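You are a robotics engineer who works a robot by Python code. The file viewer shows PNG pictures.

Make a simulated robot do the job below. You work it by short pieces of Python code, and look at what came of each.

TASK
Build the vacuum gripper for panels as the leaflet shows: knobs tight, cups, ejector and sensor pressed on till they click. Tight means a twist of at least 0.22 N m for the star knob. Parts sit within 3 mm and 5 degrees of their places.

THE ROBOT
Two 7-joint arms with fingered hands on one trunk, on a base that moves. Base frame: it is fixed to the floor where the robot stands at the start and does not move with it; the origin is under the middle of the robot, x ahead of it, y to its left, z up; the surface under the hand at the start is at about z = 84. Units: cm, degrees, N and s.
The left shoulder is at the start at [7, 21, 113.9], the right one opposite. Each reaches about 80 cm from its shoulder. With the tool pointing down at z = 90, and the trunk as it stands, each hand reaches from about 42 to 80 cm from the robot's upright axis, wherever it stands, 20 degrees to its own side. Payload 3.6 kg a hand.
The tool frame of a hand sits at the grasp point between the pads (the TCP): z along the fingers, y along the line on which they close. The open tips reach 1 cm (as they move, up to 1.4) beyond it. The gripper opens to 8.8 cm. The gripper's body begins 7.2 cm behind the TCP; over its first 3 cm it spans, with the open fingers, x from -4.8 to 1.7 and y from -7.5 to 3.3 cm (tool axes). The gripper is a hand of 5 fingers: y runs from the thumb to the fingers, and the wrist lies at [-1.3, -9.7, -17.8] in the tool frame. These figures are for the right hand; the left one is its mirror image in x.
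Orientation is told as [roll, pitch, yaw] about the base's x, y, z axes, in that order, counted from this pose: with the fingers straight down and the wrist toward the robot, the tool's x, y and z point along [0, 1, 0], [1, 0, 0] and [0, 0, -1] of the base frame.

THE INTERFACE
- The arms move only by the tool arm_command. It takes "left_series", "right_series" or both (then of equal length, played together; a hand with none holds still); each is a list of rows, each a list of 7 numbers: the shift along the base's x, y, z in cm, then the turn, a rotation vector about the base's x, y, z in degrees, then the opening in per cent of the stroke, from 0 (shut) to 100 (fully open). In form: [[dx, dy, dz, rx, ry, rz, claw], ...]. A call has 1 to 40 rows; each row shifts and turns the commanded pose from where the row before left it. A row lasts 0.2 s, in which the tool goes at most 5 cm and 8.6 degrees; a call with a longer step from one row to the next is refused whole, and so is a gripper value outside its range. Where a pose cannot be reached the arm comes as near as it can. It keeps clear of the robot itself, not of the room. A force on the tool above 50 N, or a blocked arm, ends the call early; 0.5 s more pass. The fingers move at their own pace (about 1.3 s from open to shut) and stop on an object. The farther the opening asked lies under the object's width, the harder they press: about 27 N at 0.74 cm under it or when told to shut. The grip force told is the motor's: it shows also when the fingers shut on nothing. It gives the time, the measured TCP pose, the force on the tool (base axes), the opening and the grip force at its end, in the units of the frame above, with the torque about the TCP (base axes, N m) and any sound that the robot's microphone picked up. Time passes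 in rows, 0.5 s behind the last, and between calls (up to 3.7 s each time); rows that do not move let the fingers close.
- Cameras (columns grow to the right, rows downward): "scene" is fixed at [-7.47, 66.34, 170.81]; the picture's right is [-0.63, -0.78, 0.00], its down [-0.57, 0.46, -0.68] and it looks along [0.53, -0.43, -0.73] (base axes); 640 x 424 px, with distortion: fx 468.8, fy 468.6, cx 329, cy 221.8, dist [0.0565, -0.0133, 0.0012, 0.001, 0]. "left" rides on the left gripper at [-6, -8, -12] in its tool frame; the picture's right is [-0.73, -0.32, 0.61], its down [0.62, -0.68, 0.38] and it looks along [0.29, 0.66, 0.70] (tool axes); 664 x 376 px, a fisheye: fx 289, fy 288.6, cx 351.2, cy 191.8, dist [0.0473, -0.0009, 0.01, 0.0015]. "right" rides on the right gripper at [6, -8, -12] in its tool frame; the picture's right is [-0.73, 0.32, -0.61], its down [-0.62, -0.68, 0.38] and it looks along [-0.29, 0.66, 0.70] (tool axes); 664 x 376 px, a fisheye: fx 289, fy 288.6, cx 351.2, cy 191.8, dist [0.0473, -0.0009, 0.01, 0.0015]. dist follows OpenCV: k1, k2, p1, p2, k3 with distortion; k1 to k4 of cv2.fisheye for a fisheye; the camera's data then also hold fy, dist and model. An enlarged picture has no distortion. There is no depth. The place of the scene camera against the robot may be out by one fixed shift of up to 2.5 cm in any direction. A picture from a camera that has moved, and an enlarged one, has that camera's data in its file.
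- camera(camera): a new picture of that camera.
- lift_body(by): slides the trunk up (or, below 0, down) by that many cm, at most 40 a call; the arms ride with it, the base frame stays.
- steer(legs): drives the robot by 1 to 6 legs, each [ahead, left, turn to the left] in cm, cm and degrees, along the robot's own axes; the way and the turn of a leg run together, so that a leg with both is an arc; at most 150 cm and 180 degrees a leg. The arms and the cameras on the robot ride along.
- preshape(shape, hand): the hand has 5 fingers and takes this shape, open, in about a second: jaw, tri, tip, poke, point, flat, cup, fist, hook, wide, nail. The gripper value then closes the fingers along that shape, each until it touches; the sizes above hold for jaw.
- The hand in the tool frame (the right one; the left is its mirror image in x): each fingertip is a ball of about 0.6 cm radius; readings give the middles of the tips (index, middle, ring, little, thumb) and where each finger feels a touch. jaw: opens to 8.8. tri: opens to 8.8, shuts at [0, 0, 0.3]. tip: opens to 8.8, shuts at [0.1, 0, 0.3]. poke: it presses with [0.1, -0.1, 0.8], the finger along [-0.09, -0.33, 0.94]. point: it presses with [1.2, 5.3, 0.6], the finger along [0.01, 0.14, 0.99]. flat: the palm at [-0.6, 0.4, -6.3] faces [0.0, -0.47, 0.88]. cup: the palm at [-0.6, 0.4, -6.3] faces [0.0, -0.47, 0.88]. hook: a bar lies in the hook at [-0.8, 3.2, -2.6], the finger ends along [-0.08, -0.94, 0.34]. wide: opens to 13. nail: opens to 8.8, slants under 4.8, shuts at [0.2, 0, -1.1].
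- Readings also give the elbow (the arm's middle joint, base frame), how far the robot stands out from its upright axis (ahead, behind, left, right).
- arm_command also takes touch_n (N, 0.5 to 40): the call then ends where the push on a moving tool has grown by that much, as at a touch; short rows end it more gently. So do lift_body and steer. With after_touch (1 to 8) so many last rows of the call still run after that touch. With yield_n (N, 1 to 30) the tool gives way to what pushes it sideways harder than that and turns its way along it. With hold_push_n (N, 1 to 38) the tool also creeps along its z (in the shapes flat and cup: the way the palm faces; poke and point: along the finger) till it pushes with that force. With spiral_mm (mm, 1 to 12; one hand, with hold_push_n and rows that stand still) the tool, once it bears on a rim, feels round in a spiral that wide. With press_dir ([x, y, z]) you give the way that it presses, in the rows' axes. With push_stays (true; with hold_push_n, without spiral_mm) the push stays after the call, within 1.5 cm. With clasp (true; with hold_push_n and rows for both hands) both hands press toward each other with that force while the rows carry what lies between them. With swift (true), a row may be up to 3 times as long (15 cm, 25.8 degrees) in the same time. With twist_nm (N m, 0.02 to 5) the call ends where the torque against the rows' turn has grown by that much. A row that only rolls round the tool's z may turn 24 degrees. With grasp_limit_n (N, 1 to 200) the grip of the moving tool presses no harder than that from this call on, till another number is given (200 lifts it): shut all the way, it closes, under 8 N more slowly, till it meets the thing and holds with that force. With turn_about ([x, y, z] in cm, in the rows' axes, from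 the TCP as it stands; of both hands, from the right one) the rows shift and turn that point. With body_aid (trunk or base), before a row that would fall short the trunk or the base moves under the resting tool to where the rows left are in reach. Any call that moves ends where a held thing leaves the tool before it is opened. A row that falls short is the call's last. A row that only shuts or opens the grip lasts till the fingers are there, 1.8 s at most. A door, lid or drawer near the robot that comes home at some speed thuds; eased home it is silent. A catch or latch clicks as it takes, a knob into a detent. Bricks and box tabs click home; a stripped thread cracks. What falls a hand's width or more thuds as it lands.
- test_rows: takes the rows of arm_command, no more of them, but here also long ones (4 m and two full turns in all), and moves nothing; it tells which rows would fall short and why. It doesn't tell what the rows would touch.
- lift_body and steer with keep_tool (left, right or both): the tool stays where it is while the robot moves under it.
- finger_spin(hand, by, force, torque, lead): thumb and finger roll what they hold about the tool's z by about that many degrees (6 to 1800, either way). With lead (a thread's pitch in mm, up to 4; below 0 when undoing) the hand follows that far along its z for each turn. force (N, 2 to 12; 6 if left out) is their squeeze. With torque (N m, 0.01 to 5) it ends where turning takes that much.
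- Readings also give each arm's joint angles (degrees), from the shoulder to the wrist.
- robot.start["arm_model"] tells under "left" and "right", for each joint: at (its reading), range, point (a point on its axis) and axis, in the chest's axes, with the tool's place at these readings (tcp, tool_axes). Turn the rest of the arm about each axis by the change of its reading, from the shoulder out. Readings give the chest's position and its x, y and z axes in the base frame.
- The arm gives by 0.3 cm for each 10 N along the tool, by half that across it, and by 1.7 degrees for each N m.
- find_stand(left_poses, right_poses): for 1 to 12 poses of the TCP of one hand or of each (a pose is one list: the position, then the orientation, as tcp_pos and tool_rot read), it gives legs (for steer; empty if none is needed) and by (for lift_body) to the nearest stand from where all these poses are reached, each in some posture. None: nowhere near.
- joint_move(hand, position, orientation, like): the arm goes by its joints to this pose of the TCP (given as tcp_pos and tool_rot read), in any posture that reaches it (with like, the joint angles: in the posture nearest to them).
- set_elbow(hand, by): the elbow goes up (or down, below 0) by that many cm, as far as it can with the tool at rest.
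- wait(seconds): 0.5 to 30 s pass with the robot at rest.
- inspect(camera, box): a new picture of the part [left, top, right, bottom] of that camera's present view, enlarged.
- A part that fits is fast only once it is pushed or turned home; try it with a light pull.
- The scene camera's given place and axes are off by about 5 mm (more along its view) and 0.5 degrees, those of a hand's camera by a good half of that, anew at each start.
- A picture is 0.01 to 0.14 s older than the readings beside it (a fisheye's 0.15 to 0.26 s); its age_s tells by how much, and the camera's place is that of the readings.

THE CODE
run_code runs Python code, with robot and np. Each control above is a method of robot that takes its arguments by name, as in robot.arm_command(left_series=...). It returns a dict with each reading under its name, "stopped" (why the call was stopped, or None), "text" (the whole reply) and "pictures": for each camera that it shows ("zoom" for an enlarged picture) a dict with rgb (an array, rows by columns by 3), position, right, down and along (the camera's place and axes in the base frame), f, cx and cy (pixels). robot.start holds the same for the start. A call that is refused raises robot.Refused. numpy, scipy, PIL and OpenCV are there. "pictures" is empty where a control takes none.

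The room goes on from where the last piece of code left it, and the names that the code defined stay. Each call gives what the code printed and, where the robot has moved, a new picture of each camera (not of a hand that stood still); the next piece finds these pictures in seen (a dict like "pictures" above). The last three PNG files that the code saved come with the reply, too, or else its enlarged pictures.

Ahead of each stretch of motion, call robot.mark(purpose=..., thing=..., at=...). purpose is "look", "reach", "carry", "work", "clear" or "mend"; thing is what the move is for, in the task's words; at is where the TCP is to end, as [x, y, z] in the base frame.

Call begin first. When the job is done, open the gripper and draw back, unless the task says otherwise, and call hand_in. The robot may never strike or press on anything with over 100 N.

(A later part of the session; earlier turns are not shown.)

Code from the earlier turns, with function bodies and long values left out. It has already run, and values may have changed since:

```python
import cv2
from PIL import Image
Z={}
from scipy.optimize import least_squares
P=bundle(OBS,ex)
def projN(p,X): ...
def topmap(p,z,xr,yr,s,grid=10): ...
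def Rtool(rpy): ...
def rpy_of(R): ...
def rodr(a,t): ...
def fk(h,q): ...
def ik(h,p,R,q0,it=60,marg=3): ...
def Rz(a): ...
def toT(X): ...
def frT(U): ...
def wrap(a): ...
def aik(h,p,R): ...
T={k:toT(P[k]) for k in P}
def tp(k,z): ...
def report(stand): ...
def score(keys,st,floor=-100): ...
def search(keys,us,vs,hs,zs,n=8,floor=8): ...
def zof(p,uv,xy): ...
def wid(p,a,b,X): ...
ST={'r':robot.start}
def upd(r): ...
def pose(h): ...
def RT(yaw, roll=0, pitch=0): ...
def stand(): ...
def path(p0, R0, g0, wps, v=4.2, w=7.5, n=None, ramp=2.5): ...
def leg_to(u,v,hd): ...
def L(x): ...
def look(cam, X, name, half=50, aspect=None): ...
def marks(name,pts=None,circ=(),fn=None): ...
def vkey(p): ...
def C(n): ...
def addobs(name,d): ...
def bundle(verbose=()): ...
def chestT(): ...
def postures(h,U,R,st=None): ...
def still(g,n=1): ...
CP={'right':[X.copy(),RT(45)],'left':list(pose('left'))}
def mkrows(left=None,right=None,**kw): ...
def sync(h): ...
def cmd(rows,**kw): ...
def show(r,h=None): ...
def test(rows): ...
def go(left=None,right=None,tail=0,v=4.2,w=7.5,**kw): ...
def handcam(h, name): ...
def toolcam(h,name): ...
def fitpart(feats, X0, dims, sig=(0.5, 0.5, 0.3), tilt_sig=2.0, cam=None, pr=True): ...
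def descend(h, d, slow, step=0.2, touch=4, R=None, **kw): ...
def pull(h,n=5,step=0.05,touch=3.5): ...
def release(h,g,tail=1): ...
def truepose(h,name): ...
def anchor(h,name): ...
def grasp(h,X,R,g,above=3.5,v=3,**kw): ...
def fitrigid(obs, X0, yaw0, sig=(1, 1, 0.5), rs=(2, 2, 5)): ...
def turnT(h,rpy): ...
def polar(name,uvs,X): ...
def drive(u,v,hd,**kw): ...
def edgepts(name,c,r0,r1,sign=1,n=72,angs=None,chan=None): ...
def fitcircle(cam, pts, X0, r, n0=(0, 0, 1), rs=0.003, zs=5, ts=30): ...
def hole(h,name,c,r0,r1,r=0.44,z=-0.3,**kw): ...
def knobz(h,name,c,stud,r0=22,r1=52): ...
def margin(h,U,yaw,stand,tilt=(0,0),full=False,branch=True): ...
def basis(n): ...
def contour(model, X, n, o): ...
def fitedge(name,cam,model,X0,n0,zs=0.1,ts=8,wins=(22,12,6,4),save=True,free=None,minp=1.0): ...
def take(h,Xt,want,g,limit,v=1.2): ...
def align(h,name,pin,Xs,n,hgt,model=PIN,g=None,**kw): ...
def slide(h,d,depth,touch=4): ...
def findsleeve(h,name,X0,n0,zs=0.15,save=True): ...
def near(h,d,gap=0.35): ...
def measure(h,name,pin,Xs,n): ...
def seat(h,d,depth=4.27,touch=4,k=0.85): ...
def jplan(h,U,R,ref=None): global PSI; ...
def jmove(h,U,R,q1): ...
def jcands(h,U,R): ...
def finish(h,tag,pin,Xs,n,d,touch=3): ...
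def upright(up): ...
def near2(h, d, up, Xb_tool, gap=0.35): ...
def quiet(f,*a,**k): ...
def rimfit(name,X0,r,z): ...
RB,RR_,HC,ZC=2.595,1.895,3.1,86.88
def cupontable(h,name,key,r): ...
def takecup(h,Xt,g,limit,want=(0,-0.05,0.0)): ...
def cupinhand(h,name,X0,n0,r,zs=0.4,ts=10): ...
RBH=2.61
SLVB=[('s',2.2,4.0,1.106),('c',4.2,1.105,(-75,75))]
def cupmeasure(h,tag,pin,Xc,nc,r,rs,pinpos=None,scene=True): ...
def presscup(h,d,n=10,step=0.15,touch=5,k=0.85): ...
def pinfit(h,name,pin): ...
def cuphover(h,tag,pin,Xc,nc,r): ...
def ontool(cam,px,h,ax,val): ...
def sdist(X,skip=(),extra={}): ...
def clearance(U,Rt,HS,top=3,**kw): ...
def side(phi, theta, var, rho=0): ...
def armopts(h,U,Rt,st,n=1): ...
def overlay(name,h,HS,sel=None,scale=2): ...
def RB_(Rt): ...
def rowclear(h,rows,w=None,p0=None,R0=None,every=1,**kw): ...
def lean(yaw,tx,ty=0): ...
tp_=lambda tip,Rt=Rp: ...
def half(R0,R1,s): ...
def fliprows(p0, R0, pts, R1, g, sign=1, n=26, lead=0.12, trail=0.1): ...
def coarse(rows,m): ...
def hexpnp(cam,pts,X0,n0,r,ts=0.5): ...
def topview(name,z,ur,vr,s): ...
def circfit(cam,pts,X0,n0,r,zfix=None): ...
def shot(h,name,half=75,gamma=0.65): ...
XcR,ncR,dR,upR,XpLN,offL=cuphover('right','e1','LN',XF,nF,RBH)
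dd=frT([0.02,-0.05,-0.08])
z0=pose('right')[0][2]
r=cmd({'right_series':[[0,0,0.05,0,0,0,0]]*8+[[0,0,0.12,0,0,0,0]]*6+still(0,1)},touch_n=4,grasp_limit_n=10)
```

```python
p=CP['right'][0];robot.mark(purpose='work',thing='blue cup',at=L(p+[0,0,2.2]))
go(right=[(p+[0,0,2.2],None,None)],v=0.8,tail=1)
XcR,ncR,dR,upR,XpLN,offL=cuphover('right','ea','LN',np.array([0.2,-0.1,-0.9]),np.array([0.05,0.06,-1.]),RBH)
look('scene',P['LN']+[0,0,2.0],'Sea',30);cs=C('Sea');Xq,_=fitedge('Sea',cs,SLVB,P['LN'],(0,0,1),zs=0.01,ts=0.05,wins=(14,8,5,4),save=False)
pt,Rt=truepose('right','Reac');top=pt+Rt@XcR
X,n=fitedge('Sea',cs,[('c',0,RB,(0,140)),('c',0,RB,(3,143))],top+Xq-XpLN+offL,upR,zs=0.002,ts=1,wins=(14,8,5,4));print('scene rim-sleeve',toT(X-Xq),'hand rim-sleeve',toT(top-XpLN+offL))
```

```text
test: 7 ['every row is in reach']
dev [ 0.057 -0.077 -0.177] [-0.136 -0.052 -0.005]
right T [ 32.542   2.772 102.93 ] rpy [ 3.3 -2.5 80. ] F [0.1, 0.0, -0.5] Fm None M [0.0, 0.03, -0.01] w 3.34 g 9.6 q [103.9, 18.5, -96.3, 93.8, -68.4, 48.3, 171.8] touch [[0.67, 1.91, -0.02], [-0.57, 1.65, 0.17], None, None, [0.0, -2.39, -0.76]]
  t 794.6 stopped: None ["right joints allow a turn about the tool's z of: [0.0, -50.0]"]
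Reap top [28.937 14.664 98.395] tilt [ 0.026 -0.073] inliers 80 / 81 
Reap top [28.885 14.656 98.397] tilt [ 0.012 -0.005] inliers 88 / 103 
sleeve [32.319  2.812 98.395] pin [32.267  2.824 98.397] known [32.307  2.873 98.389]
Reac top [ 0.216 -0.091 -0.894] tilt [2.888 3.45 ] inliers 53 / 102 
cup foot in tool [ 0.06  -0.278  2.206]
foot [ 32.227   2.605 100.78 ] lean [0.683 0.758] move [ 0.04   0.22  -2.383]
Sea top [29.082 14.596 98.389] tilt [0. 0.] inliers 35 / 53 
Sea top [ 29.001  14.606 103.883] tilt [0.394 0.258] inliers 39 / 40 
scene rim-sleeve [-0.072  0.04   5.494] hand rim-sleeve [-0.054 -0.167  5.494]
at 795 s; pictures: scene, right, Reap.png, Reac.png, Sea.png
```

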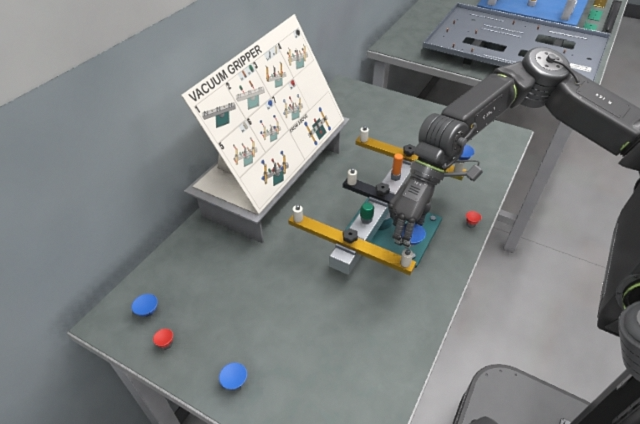

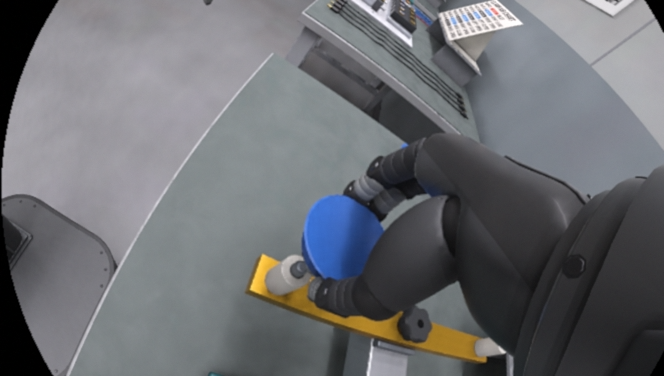

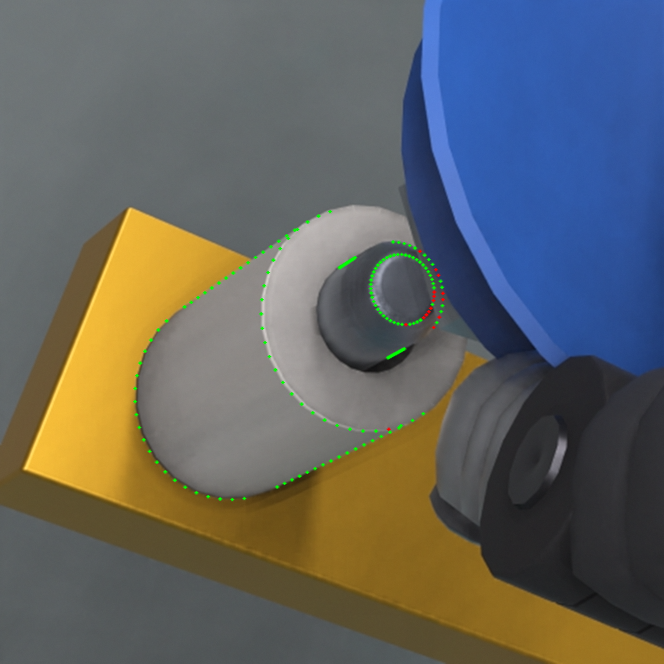

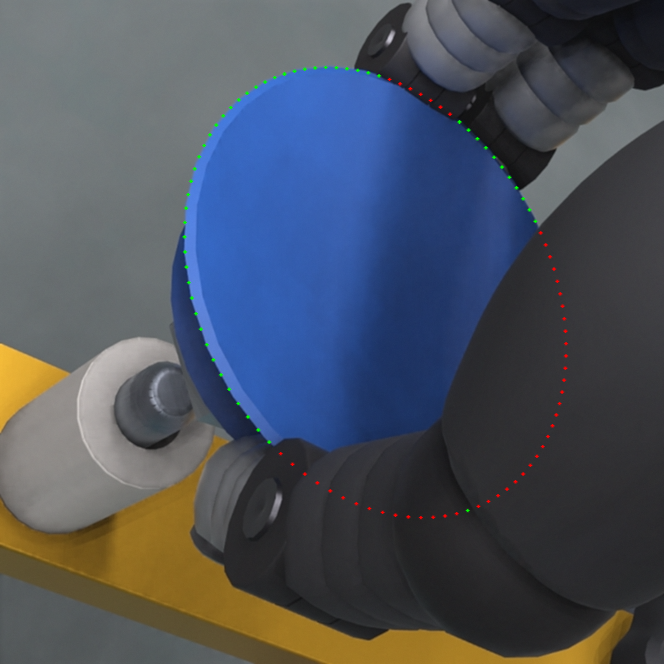

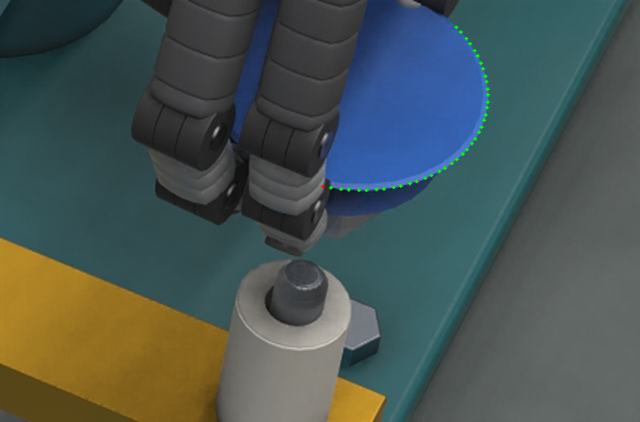

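```python
def twoview(h,tag,pin,Xc,nc,r,rs,off=np.zeros(3),arc=(0,140),slv=SLVB):
    c=h[0].upper();look(h,pose(h)[0]-[0,0,1.8],c+tag,85);handcam(h,c+tag);cam=C(c+tag)
    Xc,nc=quiet(cupinhand,h,c+tag,Xc,nc,r);pt,Rt=truepose(h,c+tag);top=pt+Rt@Xc;o=np.array(cam['position'])
    Xp,_=quiet(fitedge,c+tag,cam,slv,P[pin],(0,0,1),zs=0.01,ts=0.05,wins=(10,6,4));a=np.array(Image.open(c+tag+'.png'))
    look('scene',P[pin]+[0,0,1.2],'S'+tag,30);cs=C('S'+tag);os_=np.array(cs['position'])
    Xq,_=quiet(fitedge,'S'+tag,cs,SLVB,P[pin],(0,0,1),zs=0.01,ts=0.05,wins=(14,8,5,4));a2=np.array(Image.open('S'+tag+'.png'))
    Xr,nr=fitedge('S'+tag,cs,[('c',0,rs,arc),('c',0,rs,(arc[0]+3,arc[1]+3))],top+Xq-Xp,(0,0,1),zs=0.002,ts=1,wins=(14,8,5,4));b=np.array(Image.open('S'+tag+'.png'));m=(b!=Z['S'+tag]['rgb']).any(2);a2[m]=b[m];Image.fromarray(a2).save('S'+tag+'.png')
    u1=(top-o)/(top-o)[2];u2=(Xr-os_)/(Xr-os_)[2];e=((top-Xp)-(Xr-Xq))[:2];g=(u1-u2)[:2];dz=-(e@g)/(g@g);print('hand',toT(top-Xp),'scene',toT(Xr-Xq),'dz',round(dz,2),'left over',np.round(np.linalg.norm(e+dz*g),2))
    X,n=fitedge(c+tag,cam,[('c',0,r,(0,360)),('c',0,r,(3.5,363.5))],top+u1*dz,Rt@nc,zs=0.002,ts=10,wins=(6,4,3));b=np.array(Image.open(c+tag+'.png'));m=(b!=Z[c+tag]['rgb']).any(2);a[m]=b[m];Image.fromarray(a).save(c+tag+'.png')
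    rel=((X-Xp)+(Xr+u2*dz-Xq))/2;d=off-(rel-HC*n);print('rim z',round(X[2],2),'lean',np.degrees(toT(n))[:2],'move',toT(d),'in hand',Rt.T@(X-pt));return Rt.T@(X-pt),Rt.T@n,d,n
p=CP['right'][0];tgt=p+frT([-0.02,0.1,-2.24+0.4])
go(right=[(p+(tgt-p)*[1,1,.55],None,None),(tgt,None,None)],v=0.7,tail=1,grasp_limit_n=12)
XcR,ncR,dR,upR=twoview('right','eb','LN',XcR,ncR,RBH,RB,offL)
```

```text
test: 7 ['every row is in reach']
dev [-0.054  0.007 -0.023] [-0.102 -0.039  0.096]
right T [ 32.426   2.938 101.2  ] rpy [ 3.3 -2.5 80.1] F [0.2, 0.3, -0.5] Fm None M [0.01, -0.05, 0.0] w 3.34 g 11.5 q [102.5, 18.2, -97.6, 94.1, -70.0, 46.4, 172.1] touch [[0.63, 1.89, -0.03], [-0.59, 1.71, 0.1], None, None, [0.04, -2.35, -0.67]]
  t 796.1 stopped: None ["right joints allow a turn about the tool's z of: [0.0, -60.0]"]
Seb top [ 28.855  14.918 102.292] tilt [0.31  0.426] inliers 39 / 40 
hand [-0.03  -0.029  3.903] scene [-0.064  0.298  3.903] dz -0.19 left over 0.11
Reb top [ 29.015  14.824 102.097] tilt [0.78  0.685] inliers 54 / 102 
rim z 102.1 lean [0.979 0.344] move [-0.009 -0.092 -0.598] in hand [ 0.179 -0.048 -0.853]
at 796 s; pictures: scene, right, Seb.png, Reb.png
```

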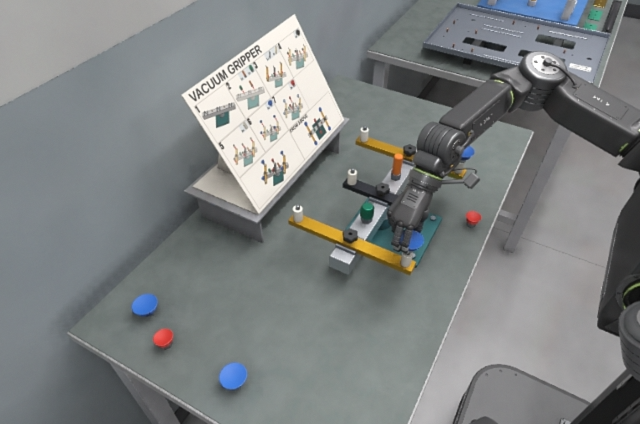

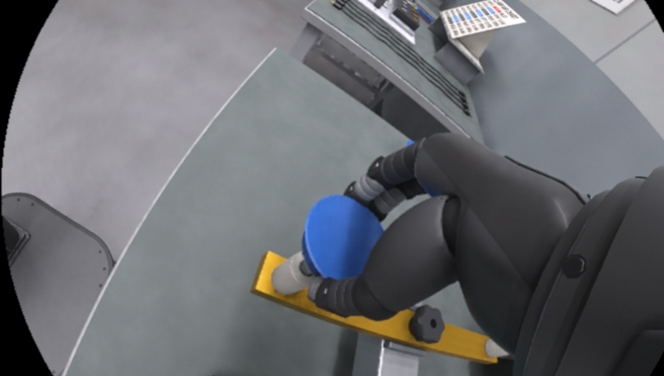

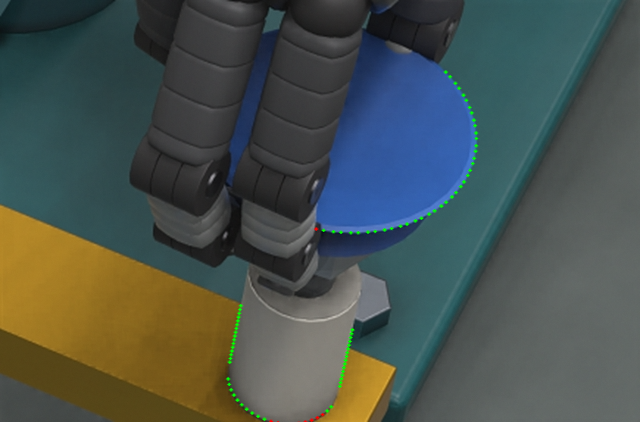

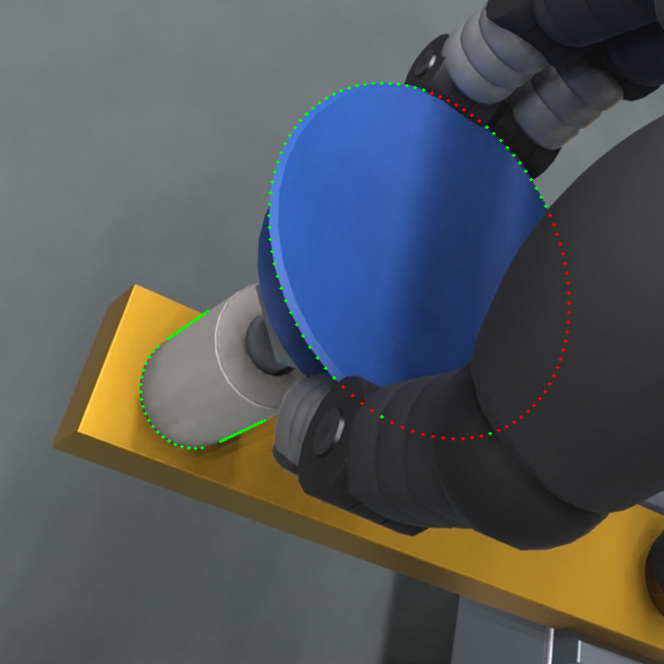

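```python
robot.mark(purpose='work',thing='blue cup',at=L(pose('right')[0]-[0,0,1.5]))
r=presscup('right',dR,n=11,touch=5)
XcR,ncR,dR,upR=twoview('right','ec','LN',XcR,ncR,RBH,RB,offL)
```

```text
dev [-0.014  0.178  0.233] [-0.077 -0.029  0.072]
right T [32.441  3.029 99.8  ] rpy [ 3.3 -2.5 80.1] F [-0.2, -0.8, 1.9] Fm None M [-0.01, 0.01, -0.01] w 3.32 g 12.2 q [101.3, 18.2, -98.8, 94.6, -71.3, 44.9, 172.2] touch [[0.54, 1.91, 0.07], [-0.56, 1.66, 0.1], None, None, [-0.11, -2.43, -0.72]]
  t 799.0 stopped: None ["right joints allow a turn about the tool's z of: [0.0, -60.0]"]
hand went past the tip by 0.8
Sec top [ 28.876  14.813 100.737] tilt [-0.043  0.237] inliers 39 / 40 
hand [-0.115 -0.099  2.349] scene [-0.084  0.148  2.349] dz -0.16 left over 0.03
Rec top [ 28.89   14.725 100.581] tilt [0.35  0.562] inliers 52 / 102 
rim z 100.58 lean [0.535 0.391] move [0.031 0.017 0.918] in hand [ 0.156 -0.049 -0.86 ]
at 799 s; pictures: scene, right, Sec.png, Rec.png
```

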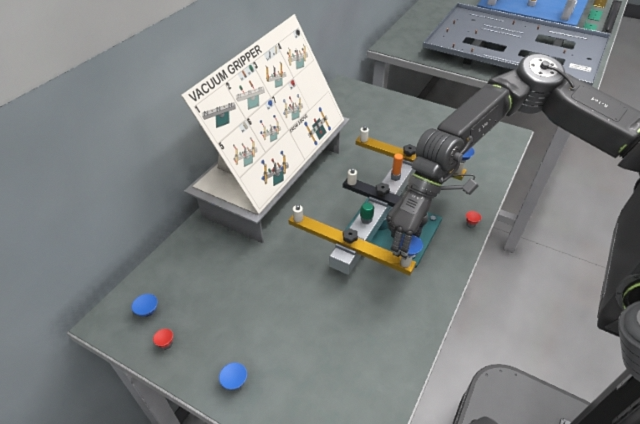

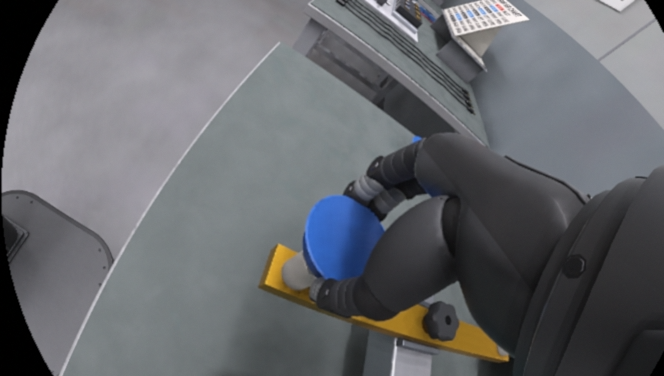

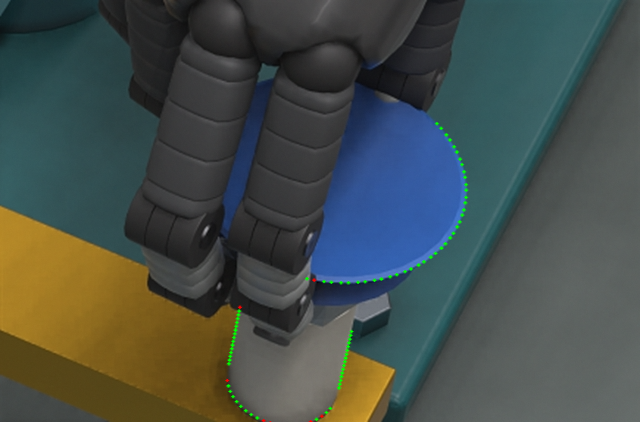

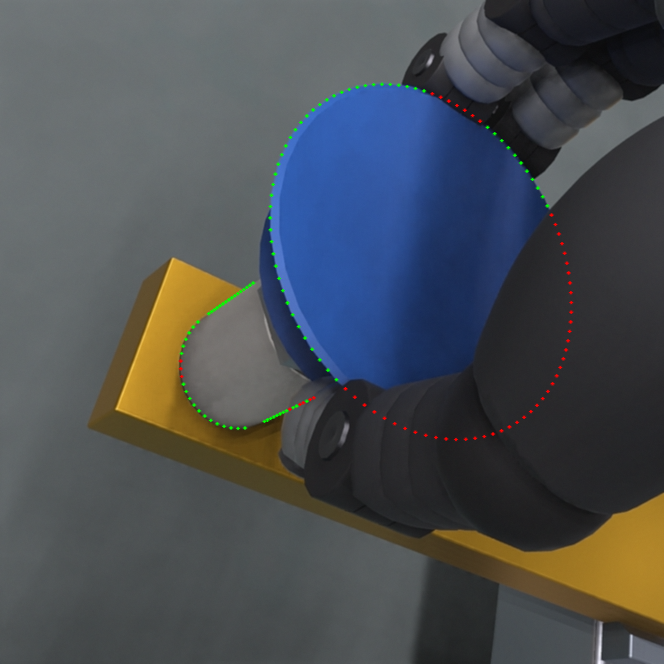

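```python
look('scene',P['RN']+[0,0,-0.5],'Sv1',16);look('scene',P['LN']+[0,0,-0.5],'Sv2',21)
Image.fromarray(np.hstack([Z['Sv1']['rgb'],Z['Sv2']['rgb']])).save('Sv1.png')
print([(k,Z[k]['rgb'].shape) for k in('L5','L67','Lfin','Ltop')])
Image.fromarray(np.vstack([Z['L5']['rgb'],Z['L67']['rgb']])).resize((960,1272),Image.LANCZOS).save('Lleaf.png')
Image.fromarray(np.vstack([Z['Lfin']['rgb'],Z['Ltop']['rgb']])).resize((960,1272),Image.LANCZOS).save('Lleaf2.png')
```

```text
[('L5', (664, 664, 3)), ('L67', (664, 664, 3)), ('Lfin', (664, 664, 3)), ('Ltop', (664, 664, 3))]
at 799 s; pictures: Sv1.png, Lleaf.png, Lleaf2.png
```

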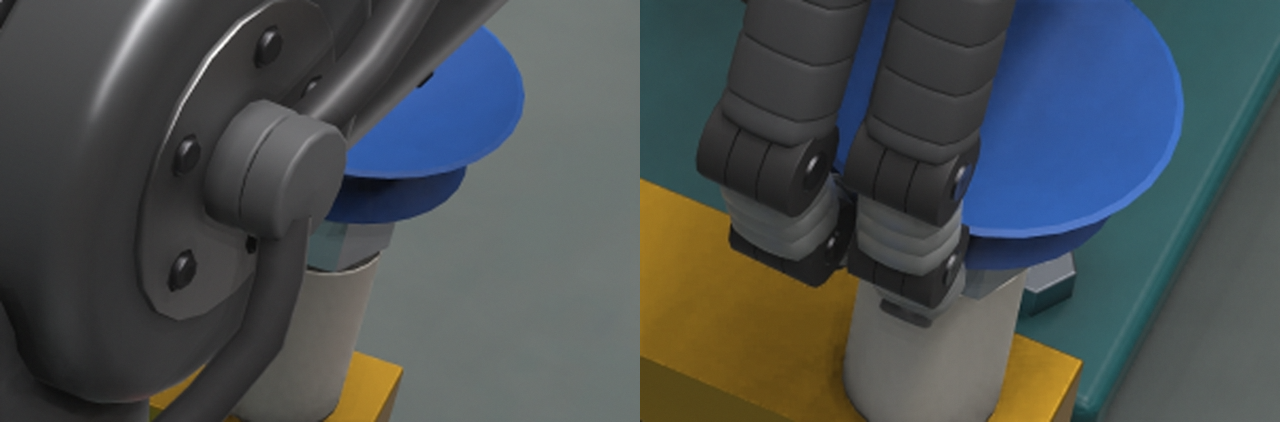

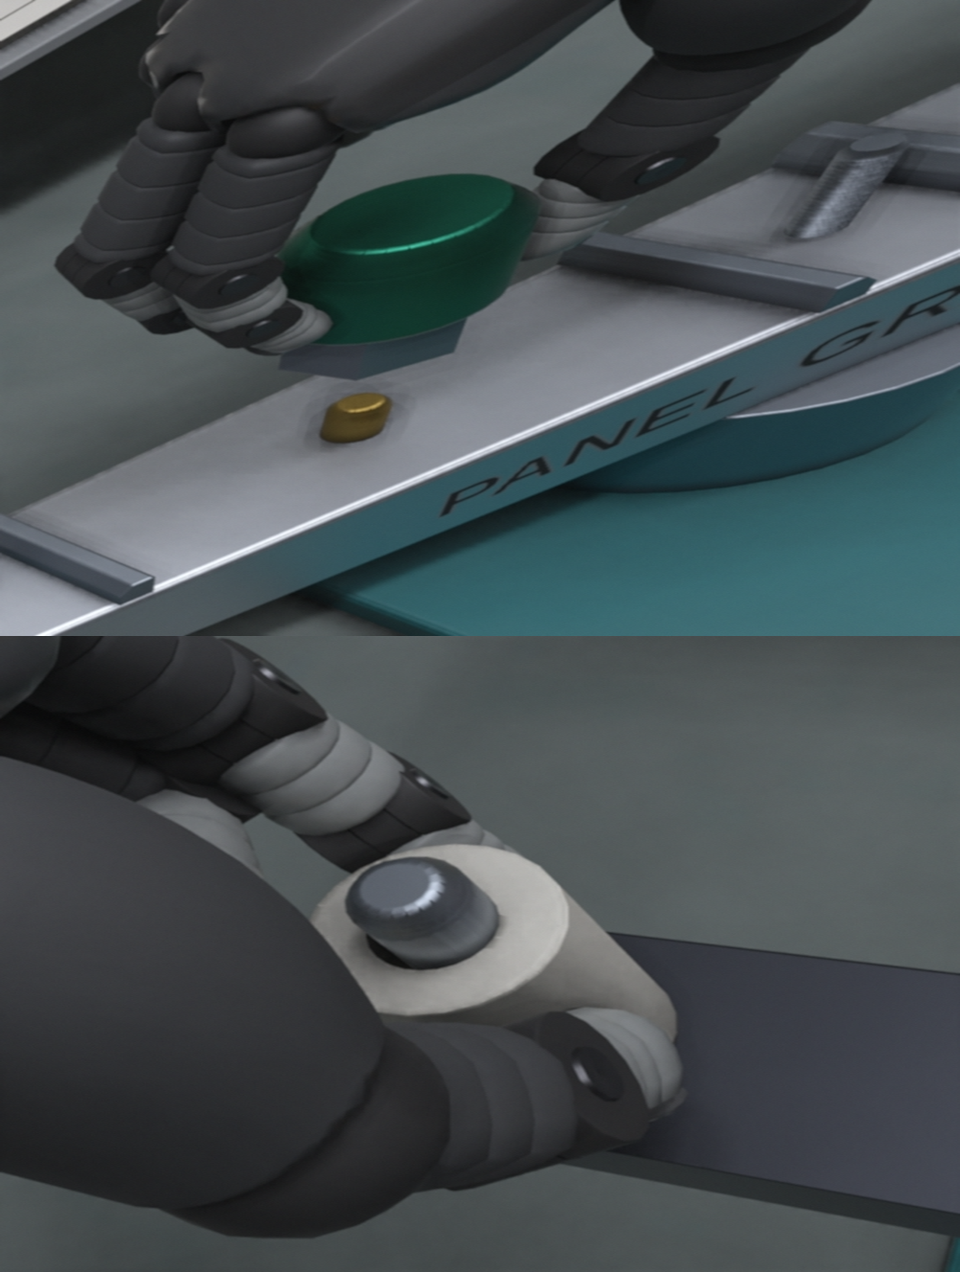

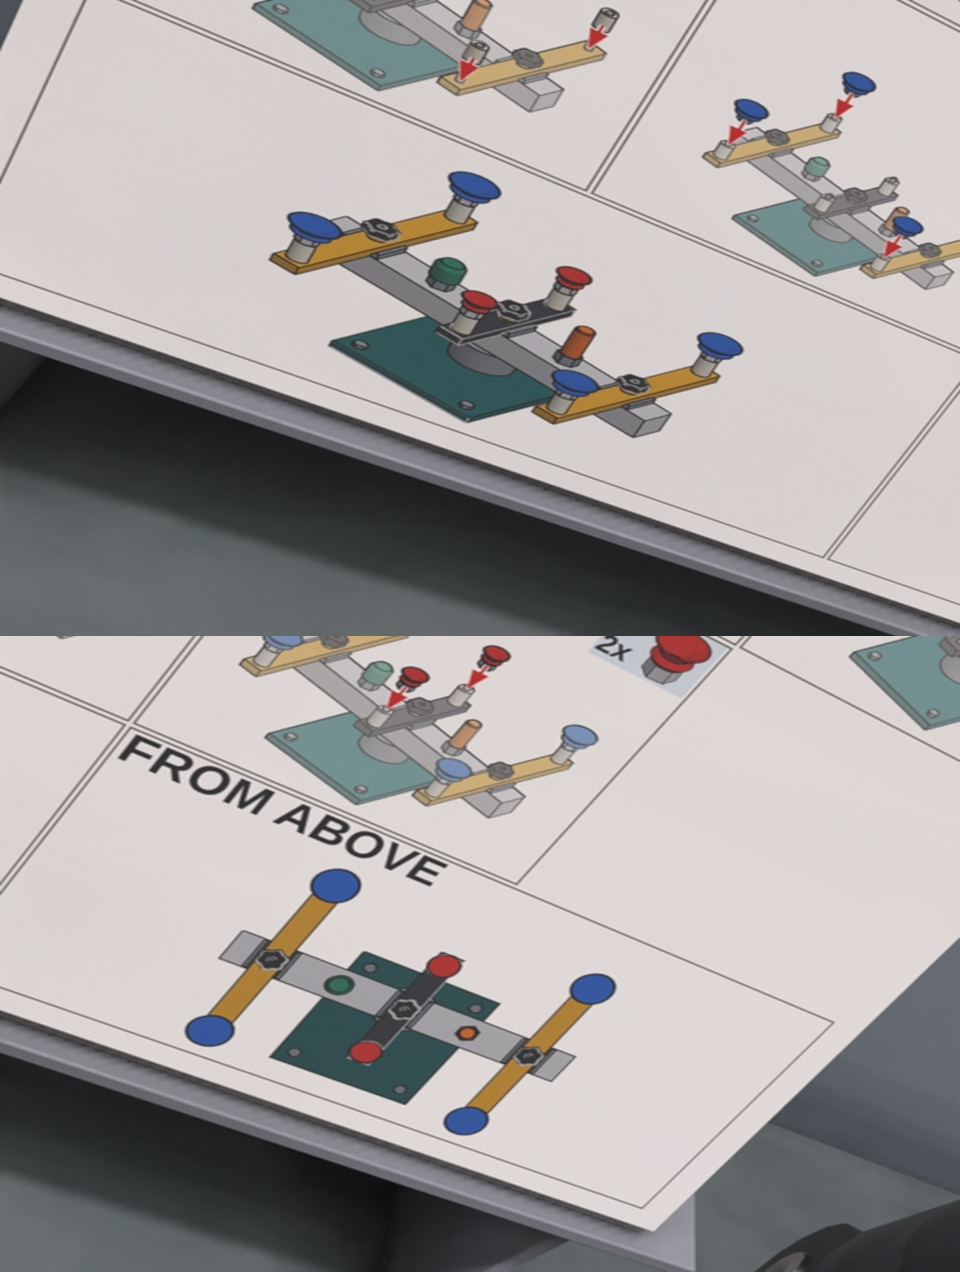

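```python
look('scene',frT([45.47,-5.63,93]),'Sv3',14);look('scene',frT([45.45,-22.55,93]),'Sv4',14)
def hexov(name,cen,z,r,cols=((255,0,0),(0,255,0),(255,255,0))):
    cam=C(name);im=np.array(Image.fromarray(Z[name]['rgb']).resize((1280,848),Image.LANCZOS))
    for a in range(30,190,10):
        q=projN(cam,frT([cen[0]+r*np.cos(np.radians(a)),cen[1]+r*np.sin(np.radians(a)),z])[None])[0]*2;cv2.circle(im,(int(q[0]),int(q[1])),3,(255,0,0),-1)
        if a%30==0: cv2.putText(im,str(a),(int(q[0])-15,int(q[1])+28),0,0.7,(255,255,0),2)
    return im
a=hexov('Sv3',(45.47,-5.63),92.3,1.35);b=hexov('Sv4',(45.45,-22.55),92.3,1.35);c=hexov('Sc9',(32.21,-31.14),97.6,1.16);d=hexov('Sv2',(32.36,2.85),97.52,1.16)
Image.fromarray(np.vstack([np.hstack([a[200:848,320:960],b[200:848,320:960]]),np.hstack([c[300:848,320:960],d[300:848,320:960]])])).save('Sv3.png')
```

```text
at 799 s; pictures: Sv3.png
```

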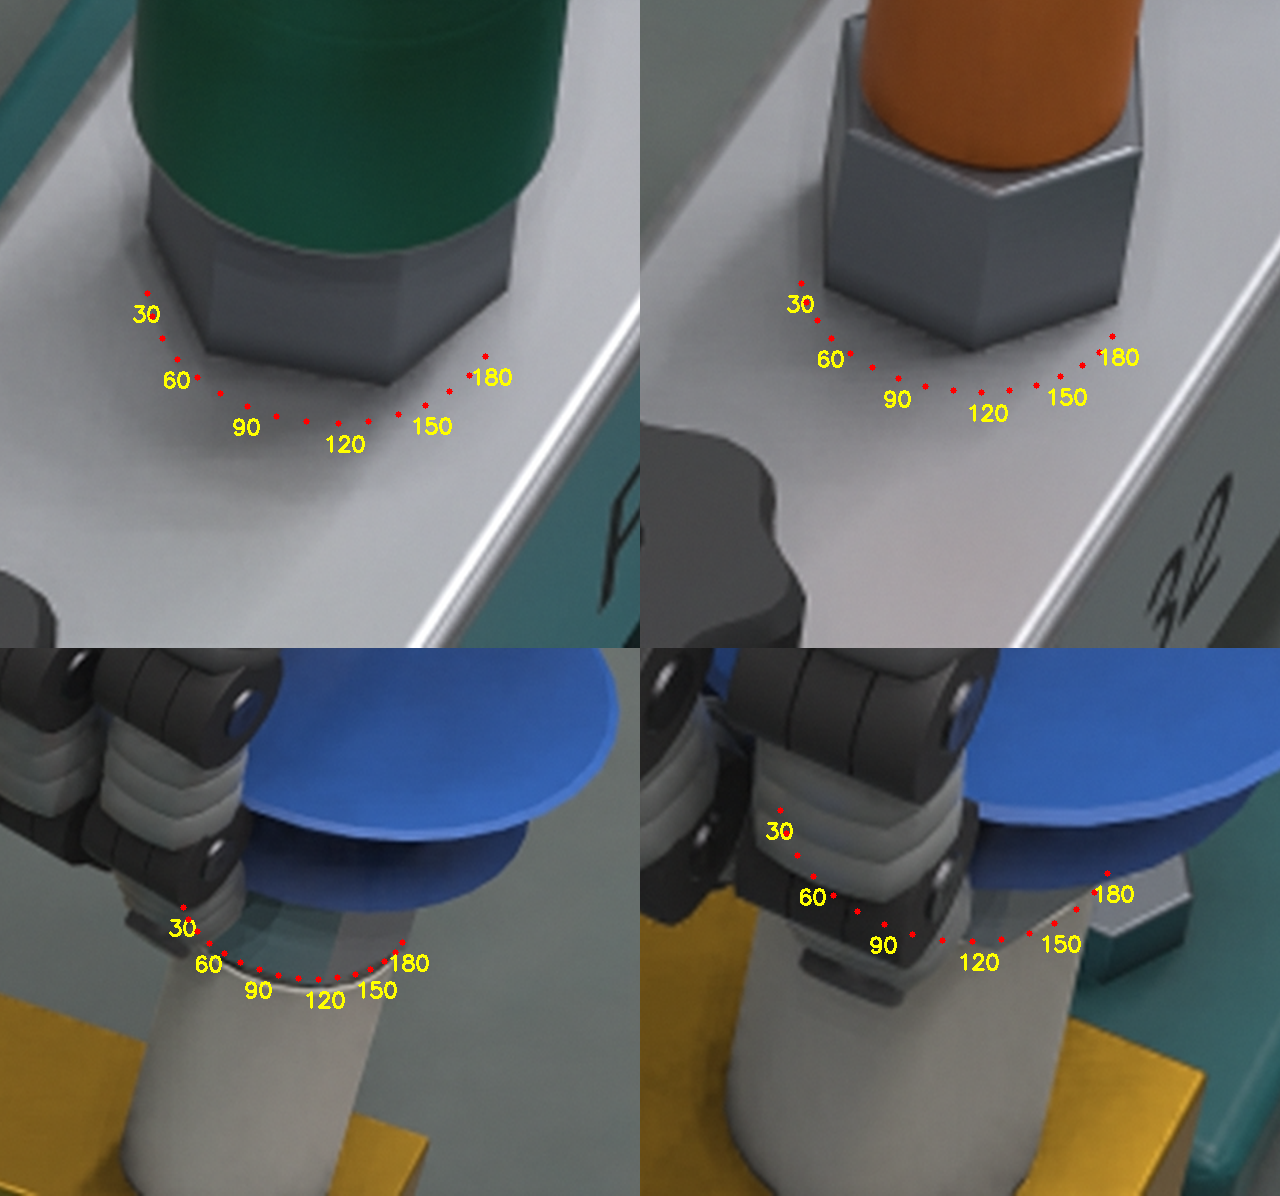

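```python
dd=frT([0.03,-0.08,0])
r=cmd({'right_series':[L([dd[0],dd[1],-0.1,0,0,0,0])]+[[0,0,-0.1,0,0,0,0]]*9+still(0,1)},grasp_limit_n=36,touch_n=18);print(r['right_fingertips'])
XcR,ncR,dR,upR=twoview('right','ed','LN',XcR,ncR,RBH,RB,offL)
```

```text
dev [-0.048  0.041 -0.085] [ 0.076  0.313 -0.032]
right T [32.437  2.858 98.54 ] rpy [ 3.6 -2.7 80. ] F [0.3, 0.7, 1.4] Fm None M [-0.02, -0.02, 0.0] w 2.34 g 26.8 q [100.4, 18.4, -99.6, 95.0, -72.3, 43.8, 172.3] touch [[0.88, 2.52, -2.28], [-0.84, 0.9, -0.12], None, None, [-0.02, -2.19, -2.31]]
  t 801.3 stopped: None ["right joints allow a turn about the tool's z of: [0.0, -60.0]"]
[[0.76, 1.4, 0.1], [-0.97, 1.05, 0.02], [-2.18, -0.43, -5.51], [-3.13, -0.38, -5.89], [0.08, -1.43, 0.0]]
Sed top [29.173 14.425 99.661] tilt [-0.042  0.108] inliers 8 / 40 
hand [ 0.039 -0.207  1.272] scene [ 0.102 -0.258  1.272] dz 0.02 left over 0.07
Red top [29.115 14.507 99.681] tilt [15.638  0.706] inliers 19 / 102 
rim z 99.68 lean [14.773 -5.178] move [ 0.67  -0.018  1.701] in hand [ 0.053 -0.255 -1.064]
at 801 s; pictures: scene, right, Sed.png, Red.png
```

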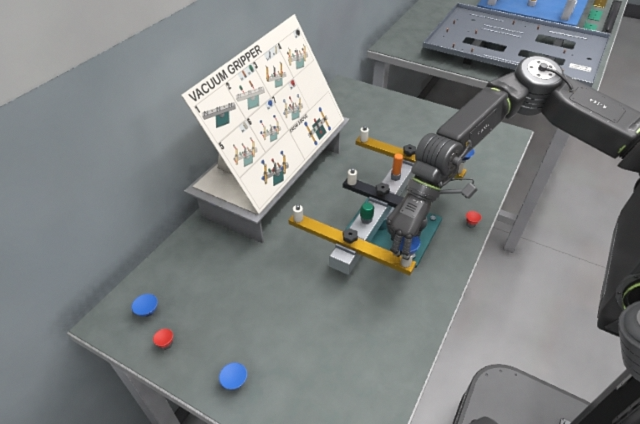

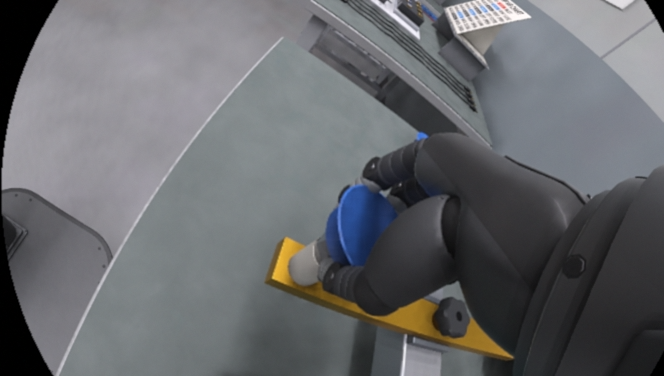

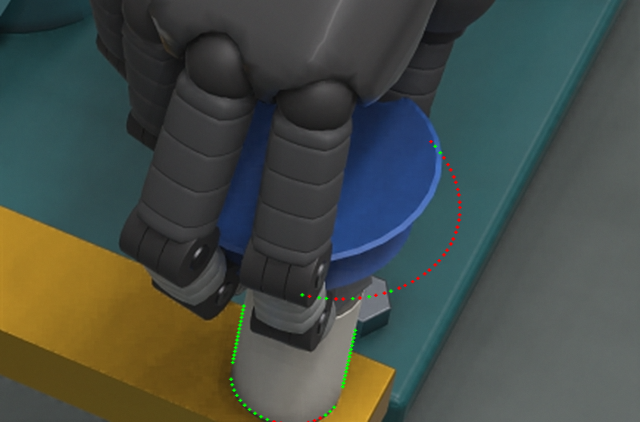

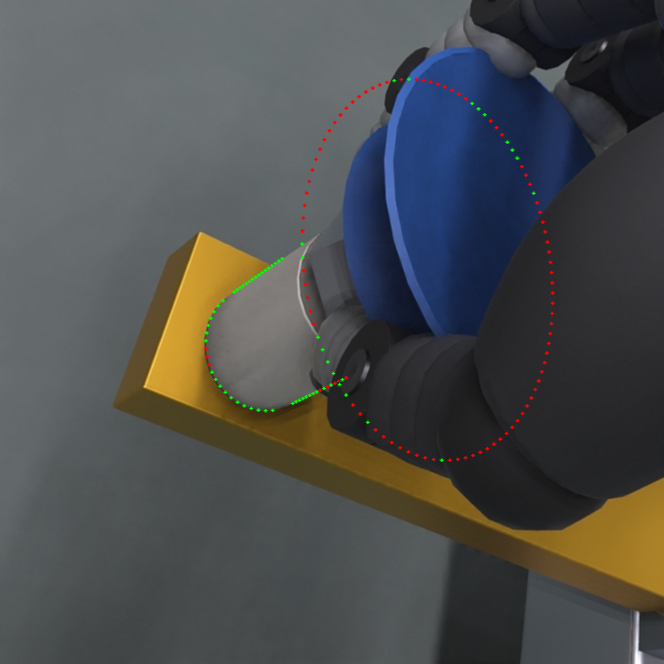

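```python
import inspect as _ins
X=frT([32.31,2.87,99.5])
a=look('scene',X,'Sq1',half=30)
b=look('right',X,'Rq1',half=90)
c=robot.camera(camera='scene')
from PIL import Image
Image.fromarray(c['pictures']['scene']['rgb']).save('Sfull.png')
print(c['text'])
```

```text
taken
at 801 s; pictures: Sfull.png
```

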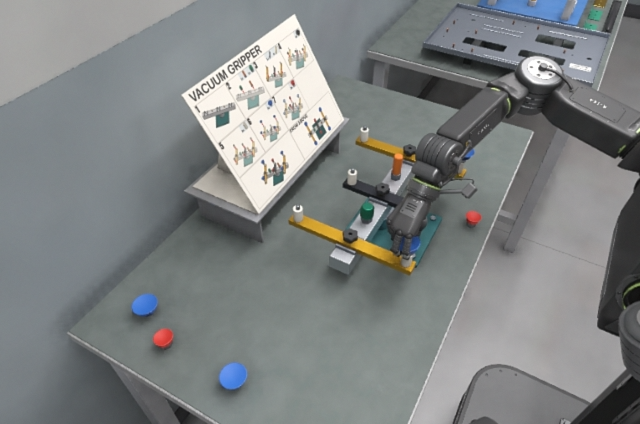

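```python
Image.fromarray(Z['Sq1']['rgb']).resize((1280,844)).save('Sq1.png')
Image.fromarray(np.clip((Z['Rq1']['rgb']/255.)**0.65*280,0,255).astype(np.uint8)).save('Rq1.png')
```

```text
at 801 s; pictures: Sq1.png, Rq1.png
```

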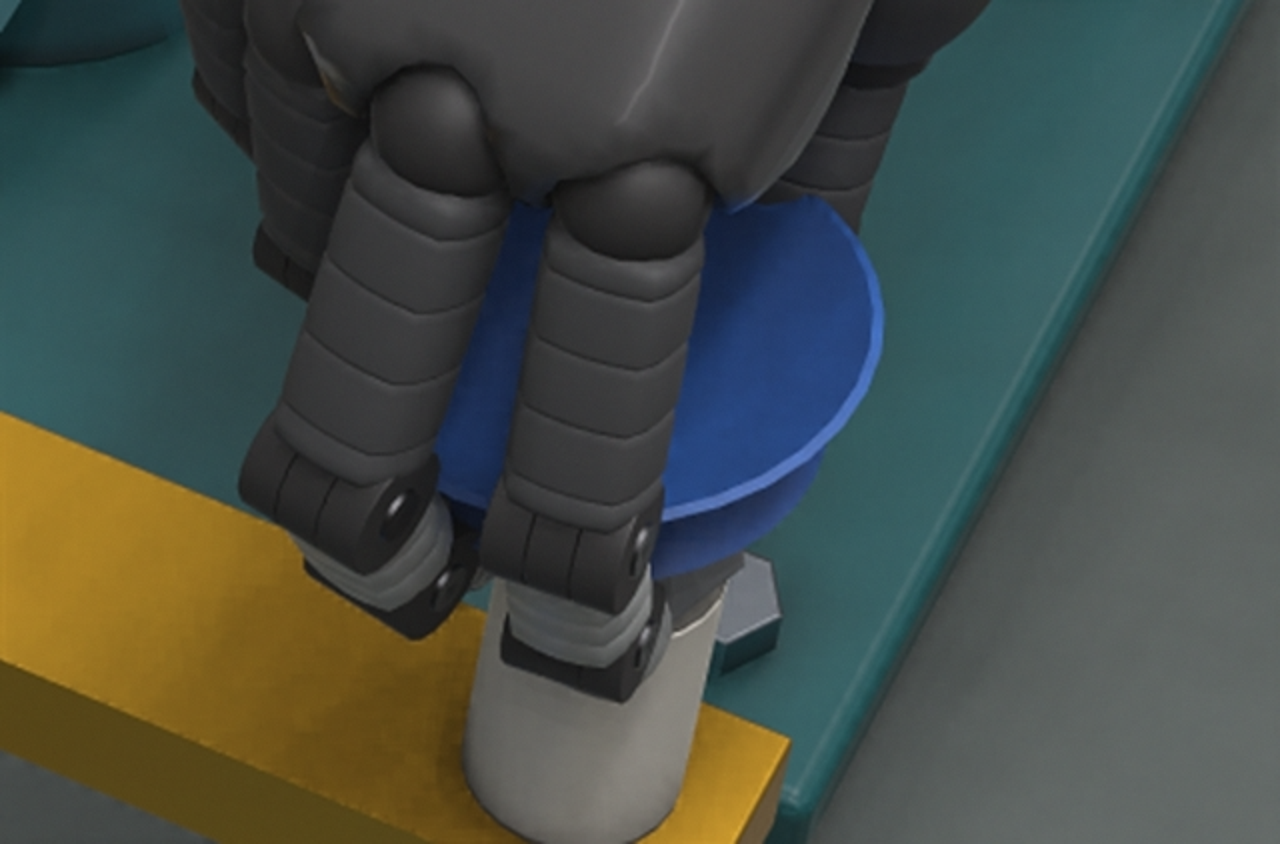

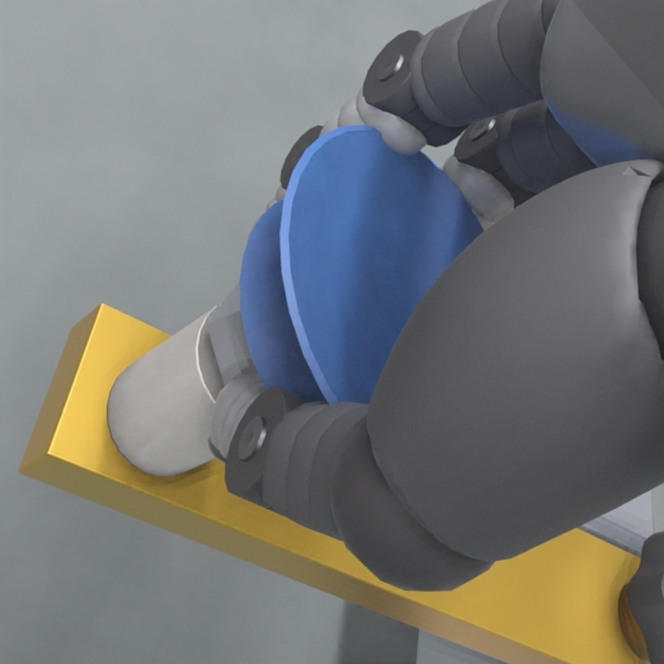

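```python
h='right'
handcam(h,'Rq1')
cs=C('Sq1');ch=C('Rq1')
print(Z['Sq1']['rgb'].shape,Z['Rq1']['rgb'].shape)
Xq,_=fitedge('Sq1',cs,SLVB,P['LN'],(0,0,1),zs=0.01,ts=0.05,wins=(14,8,5,4),save=False)
Xp,_=fitedge('Rq1',ch,SLVB,P['LN'],(0,0,1),zs=0.01,ts=0.05,wins=(10,6,4),save=False)
print(toT(Xq),toT(Xp),T['LN'])
sc=Z['Sq1']['rgb'].shape[1]/1280
ps=np.array([(820,200),(850,228),(872,270),(884,320),(878,372),(856,422),(818,463),(770,494),(720,513),(672,521),(450,503),(480,512)])*sc
ph=np.array([(360,125),(330,129),(302,155),(286,195),(280,245),(286,300),(303,355),(322,395),(428,155),(460,195),(480,226)])
def circd(cam,X,n,r,pts):
    n=n/np.linalg.norm(n);a=np.cross(n,[1,0,0]);a/=np.linalg.norm(a);b=np.cross(n,a);t=np.linspace(0,2*np.pi,1440)
    uv=projN(cam,X+r*(np.outer(np.cos(t),a)+np.outer(np.sin(t),b)));return np.linalg.norm(uv[None]-pts[:,None],axis=2).min(1)
def f(x):
    n=np.array([x[3],x[4],1.]);return np.r_[circd(cs,Xq+x[:3],n,RB,ps),circd(ch,Xp+x[:3],n,RBH,ph)]
for s in ([0.5,0.2,2.4,0.2,0.1],[0,0,2.4,0,0],[0.8,0,2.5,0.3,-0.1]):
    o=least_squares(f,s,diff_step=1e-3,x_scale=[1,1,1,.3,.3]);n=np.array([o.x[3],o.x[4],1.]);n/=np.linalg.norm(n)
    print('rim rel pin top',toT(o.x[:3]),'lean',np.degrees(toT(n))[:2],'foot',toT(o.x[:3]-HC*n),np.round(o.fun,1))
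r=ST['r'];print(r['right_fingertips'],r['right_touch'])
```

```text
(422, 640, 3) (664, 664, 3)
Sq1 top [28.983 14.625 98.389] tilt [0.009 0.007] inliers 44 / 53 
Rq1 top [28.967 14.719 98.389] tilt [ 0.01  -0.003] inliers 46 / 53 
[32.346  2.76  98.389] [32.367  2.852 98.389] [32.307  2.873 98.389]
rim rel pin top [0.514 0.192 2.362] lean [10.366  1.396] foot [-0.046  0.117 -0.686] [0.3 1.4 0.4 1.2 2.2 3.9 4.1 3.5 2.1 0.4 1.8 0.5 1.3 1.5 4.  4.6 2.7 0.9 0.6 2.3 2.7 0.3 0.7]
rim rel pin top [0.513 0.194 2.361] lean [10.495  1.345] foot [-0.055  0.122 -0.686] [0.3 1.4 0.4 1.2 2.2 4.  4.1 3.6 2.2 0.3 1.8 0.5 1.6 1.7 4.  4.5 2.6 0.8 0.7 2.3 2.5 0.3 0.8]
rim rel pin top [0.515 0.192 2.361] lean [10.385  1.379] foot [-0.047  0.118 -0.687] [0.3 1.4 0.5 1.2 2.2 3.9 4.1 3.5 2.2 0.4 1.8 0.5 1.3 1.5 4.  4.6 2.7 0.9 0.5 2.2 2.7 0.3 0.7]
[[0.76, 1.4, 0.1], [-0.97, 1.05, 0.02], [-2.18, -0.43, -5.51], [-3.13, -0.38, -5.89], [0.08, -1.43, 0.0]] [[0.88, 2.52, -2.28], [-0.84, 0.9, -0.12], None, None, [-0.02, -2.19, -2.31]]
at 801 s; pictures: none, as the robot has not moved
```

```python
robot.mark(purpose='mend',thing='blue cup',at=L(CP['right'][0]))
rows={'right_series':[[0,0,0,0,0,0,g] for g in (24,28,32,36,42,50,60,70,80,80)]}
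r=cmd(rows)
print(r['right_fingertips'])
shot('right','Rq2',90)
look('scene',frT([32.31,2.87,99.5]),'Sq2',half=30);Image.fromarray(Z['Sq2']['rgb']).save('Sq2.png')
```

```text
dev [-0.06   0.051 -0.104] [ 0.001  0.018 -0.133]
right T [32.413  2.878 98.5  ] rpy [ 3.4 -2.6 79.9] F [-0.7, -1.0, -0.1] Fm [0.32, 0.1, 0.16] M [0.03, 0.0, 0.03] w 7.14 g 0.0 q [100.4, 18.3, -99.6, 95.0, -72.4, 43.7, 172.4] touch None
  t 804.5 stopped: None ["right joints allow a turn about the tool's z of: [0.0, -60.0]"]
[[0.68, 4.06, 0.41], [-0.71, 4.12, 0.33], [-2.05, -0.58, -4.57], [-3.02, -0.72, -5.26], [0.0, -4.12, 0.33]]
at 805 s; pictures: scene, right, Rq2.png, Sq2.png
```

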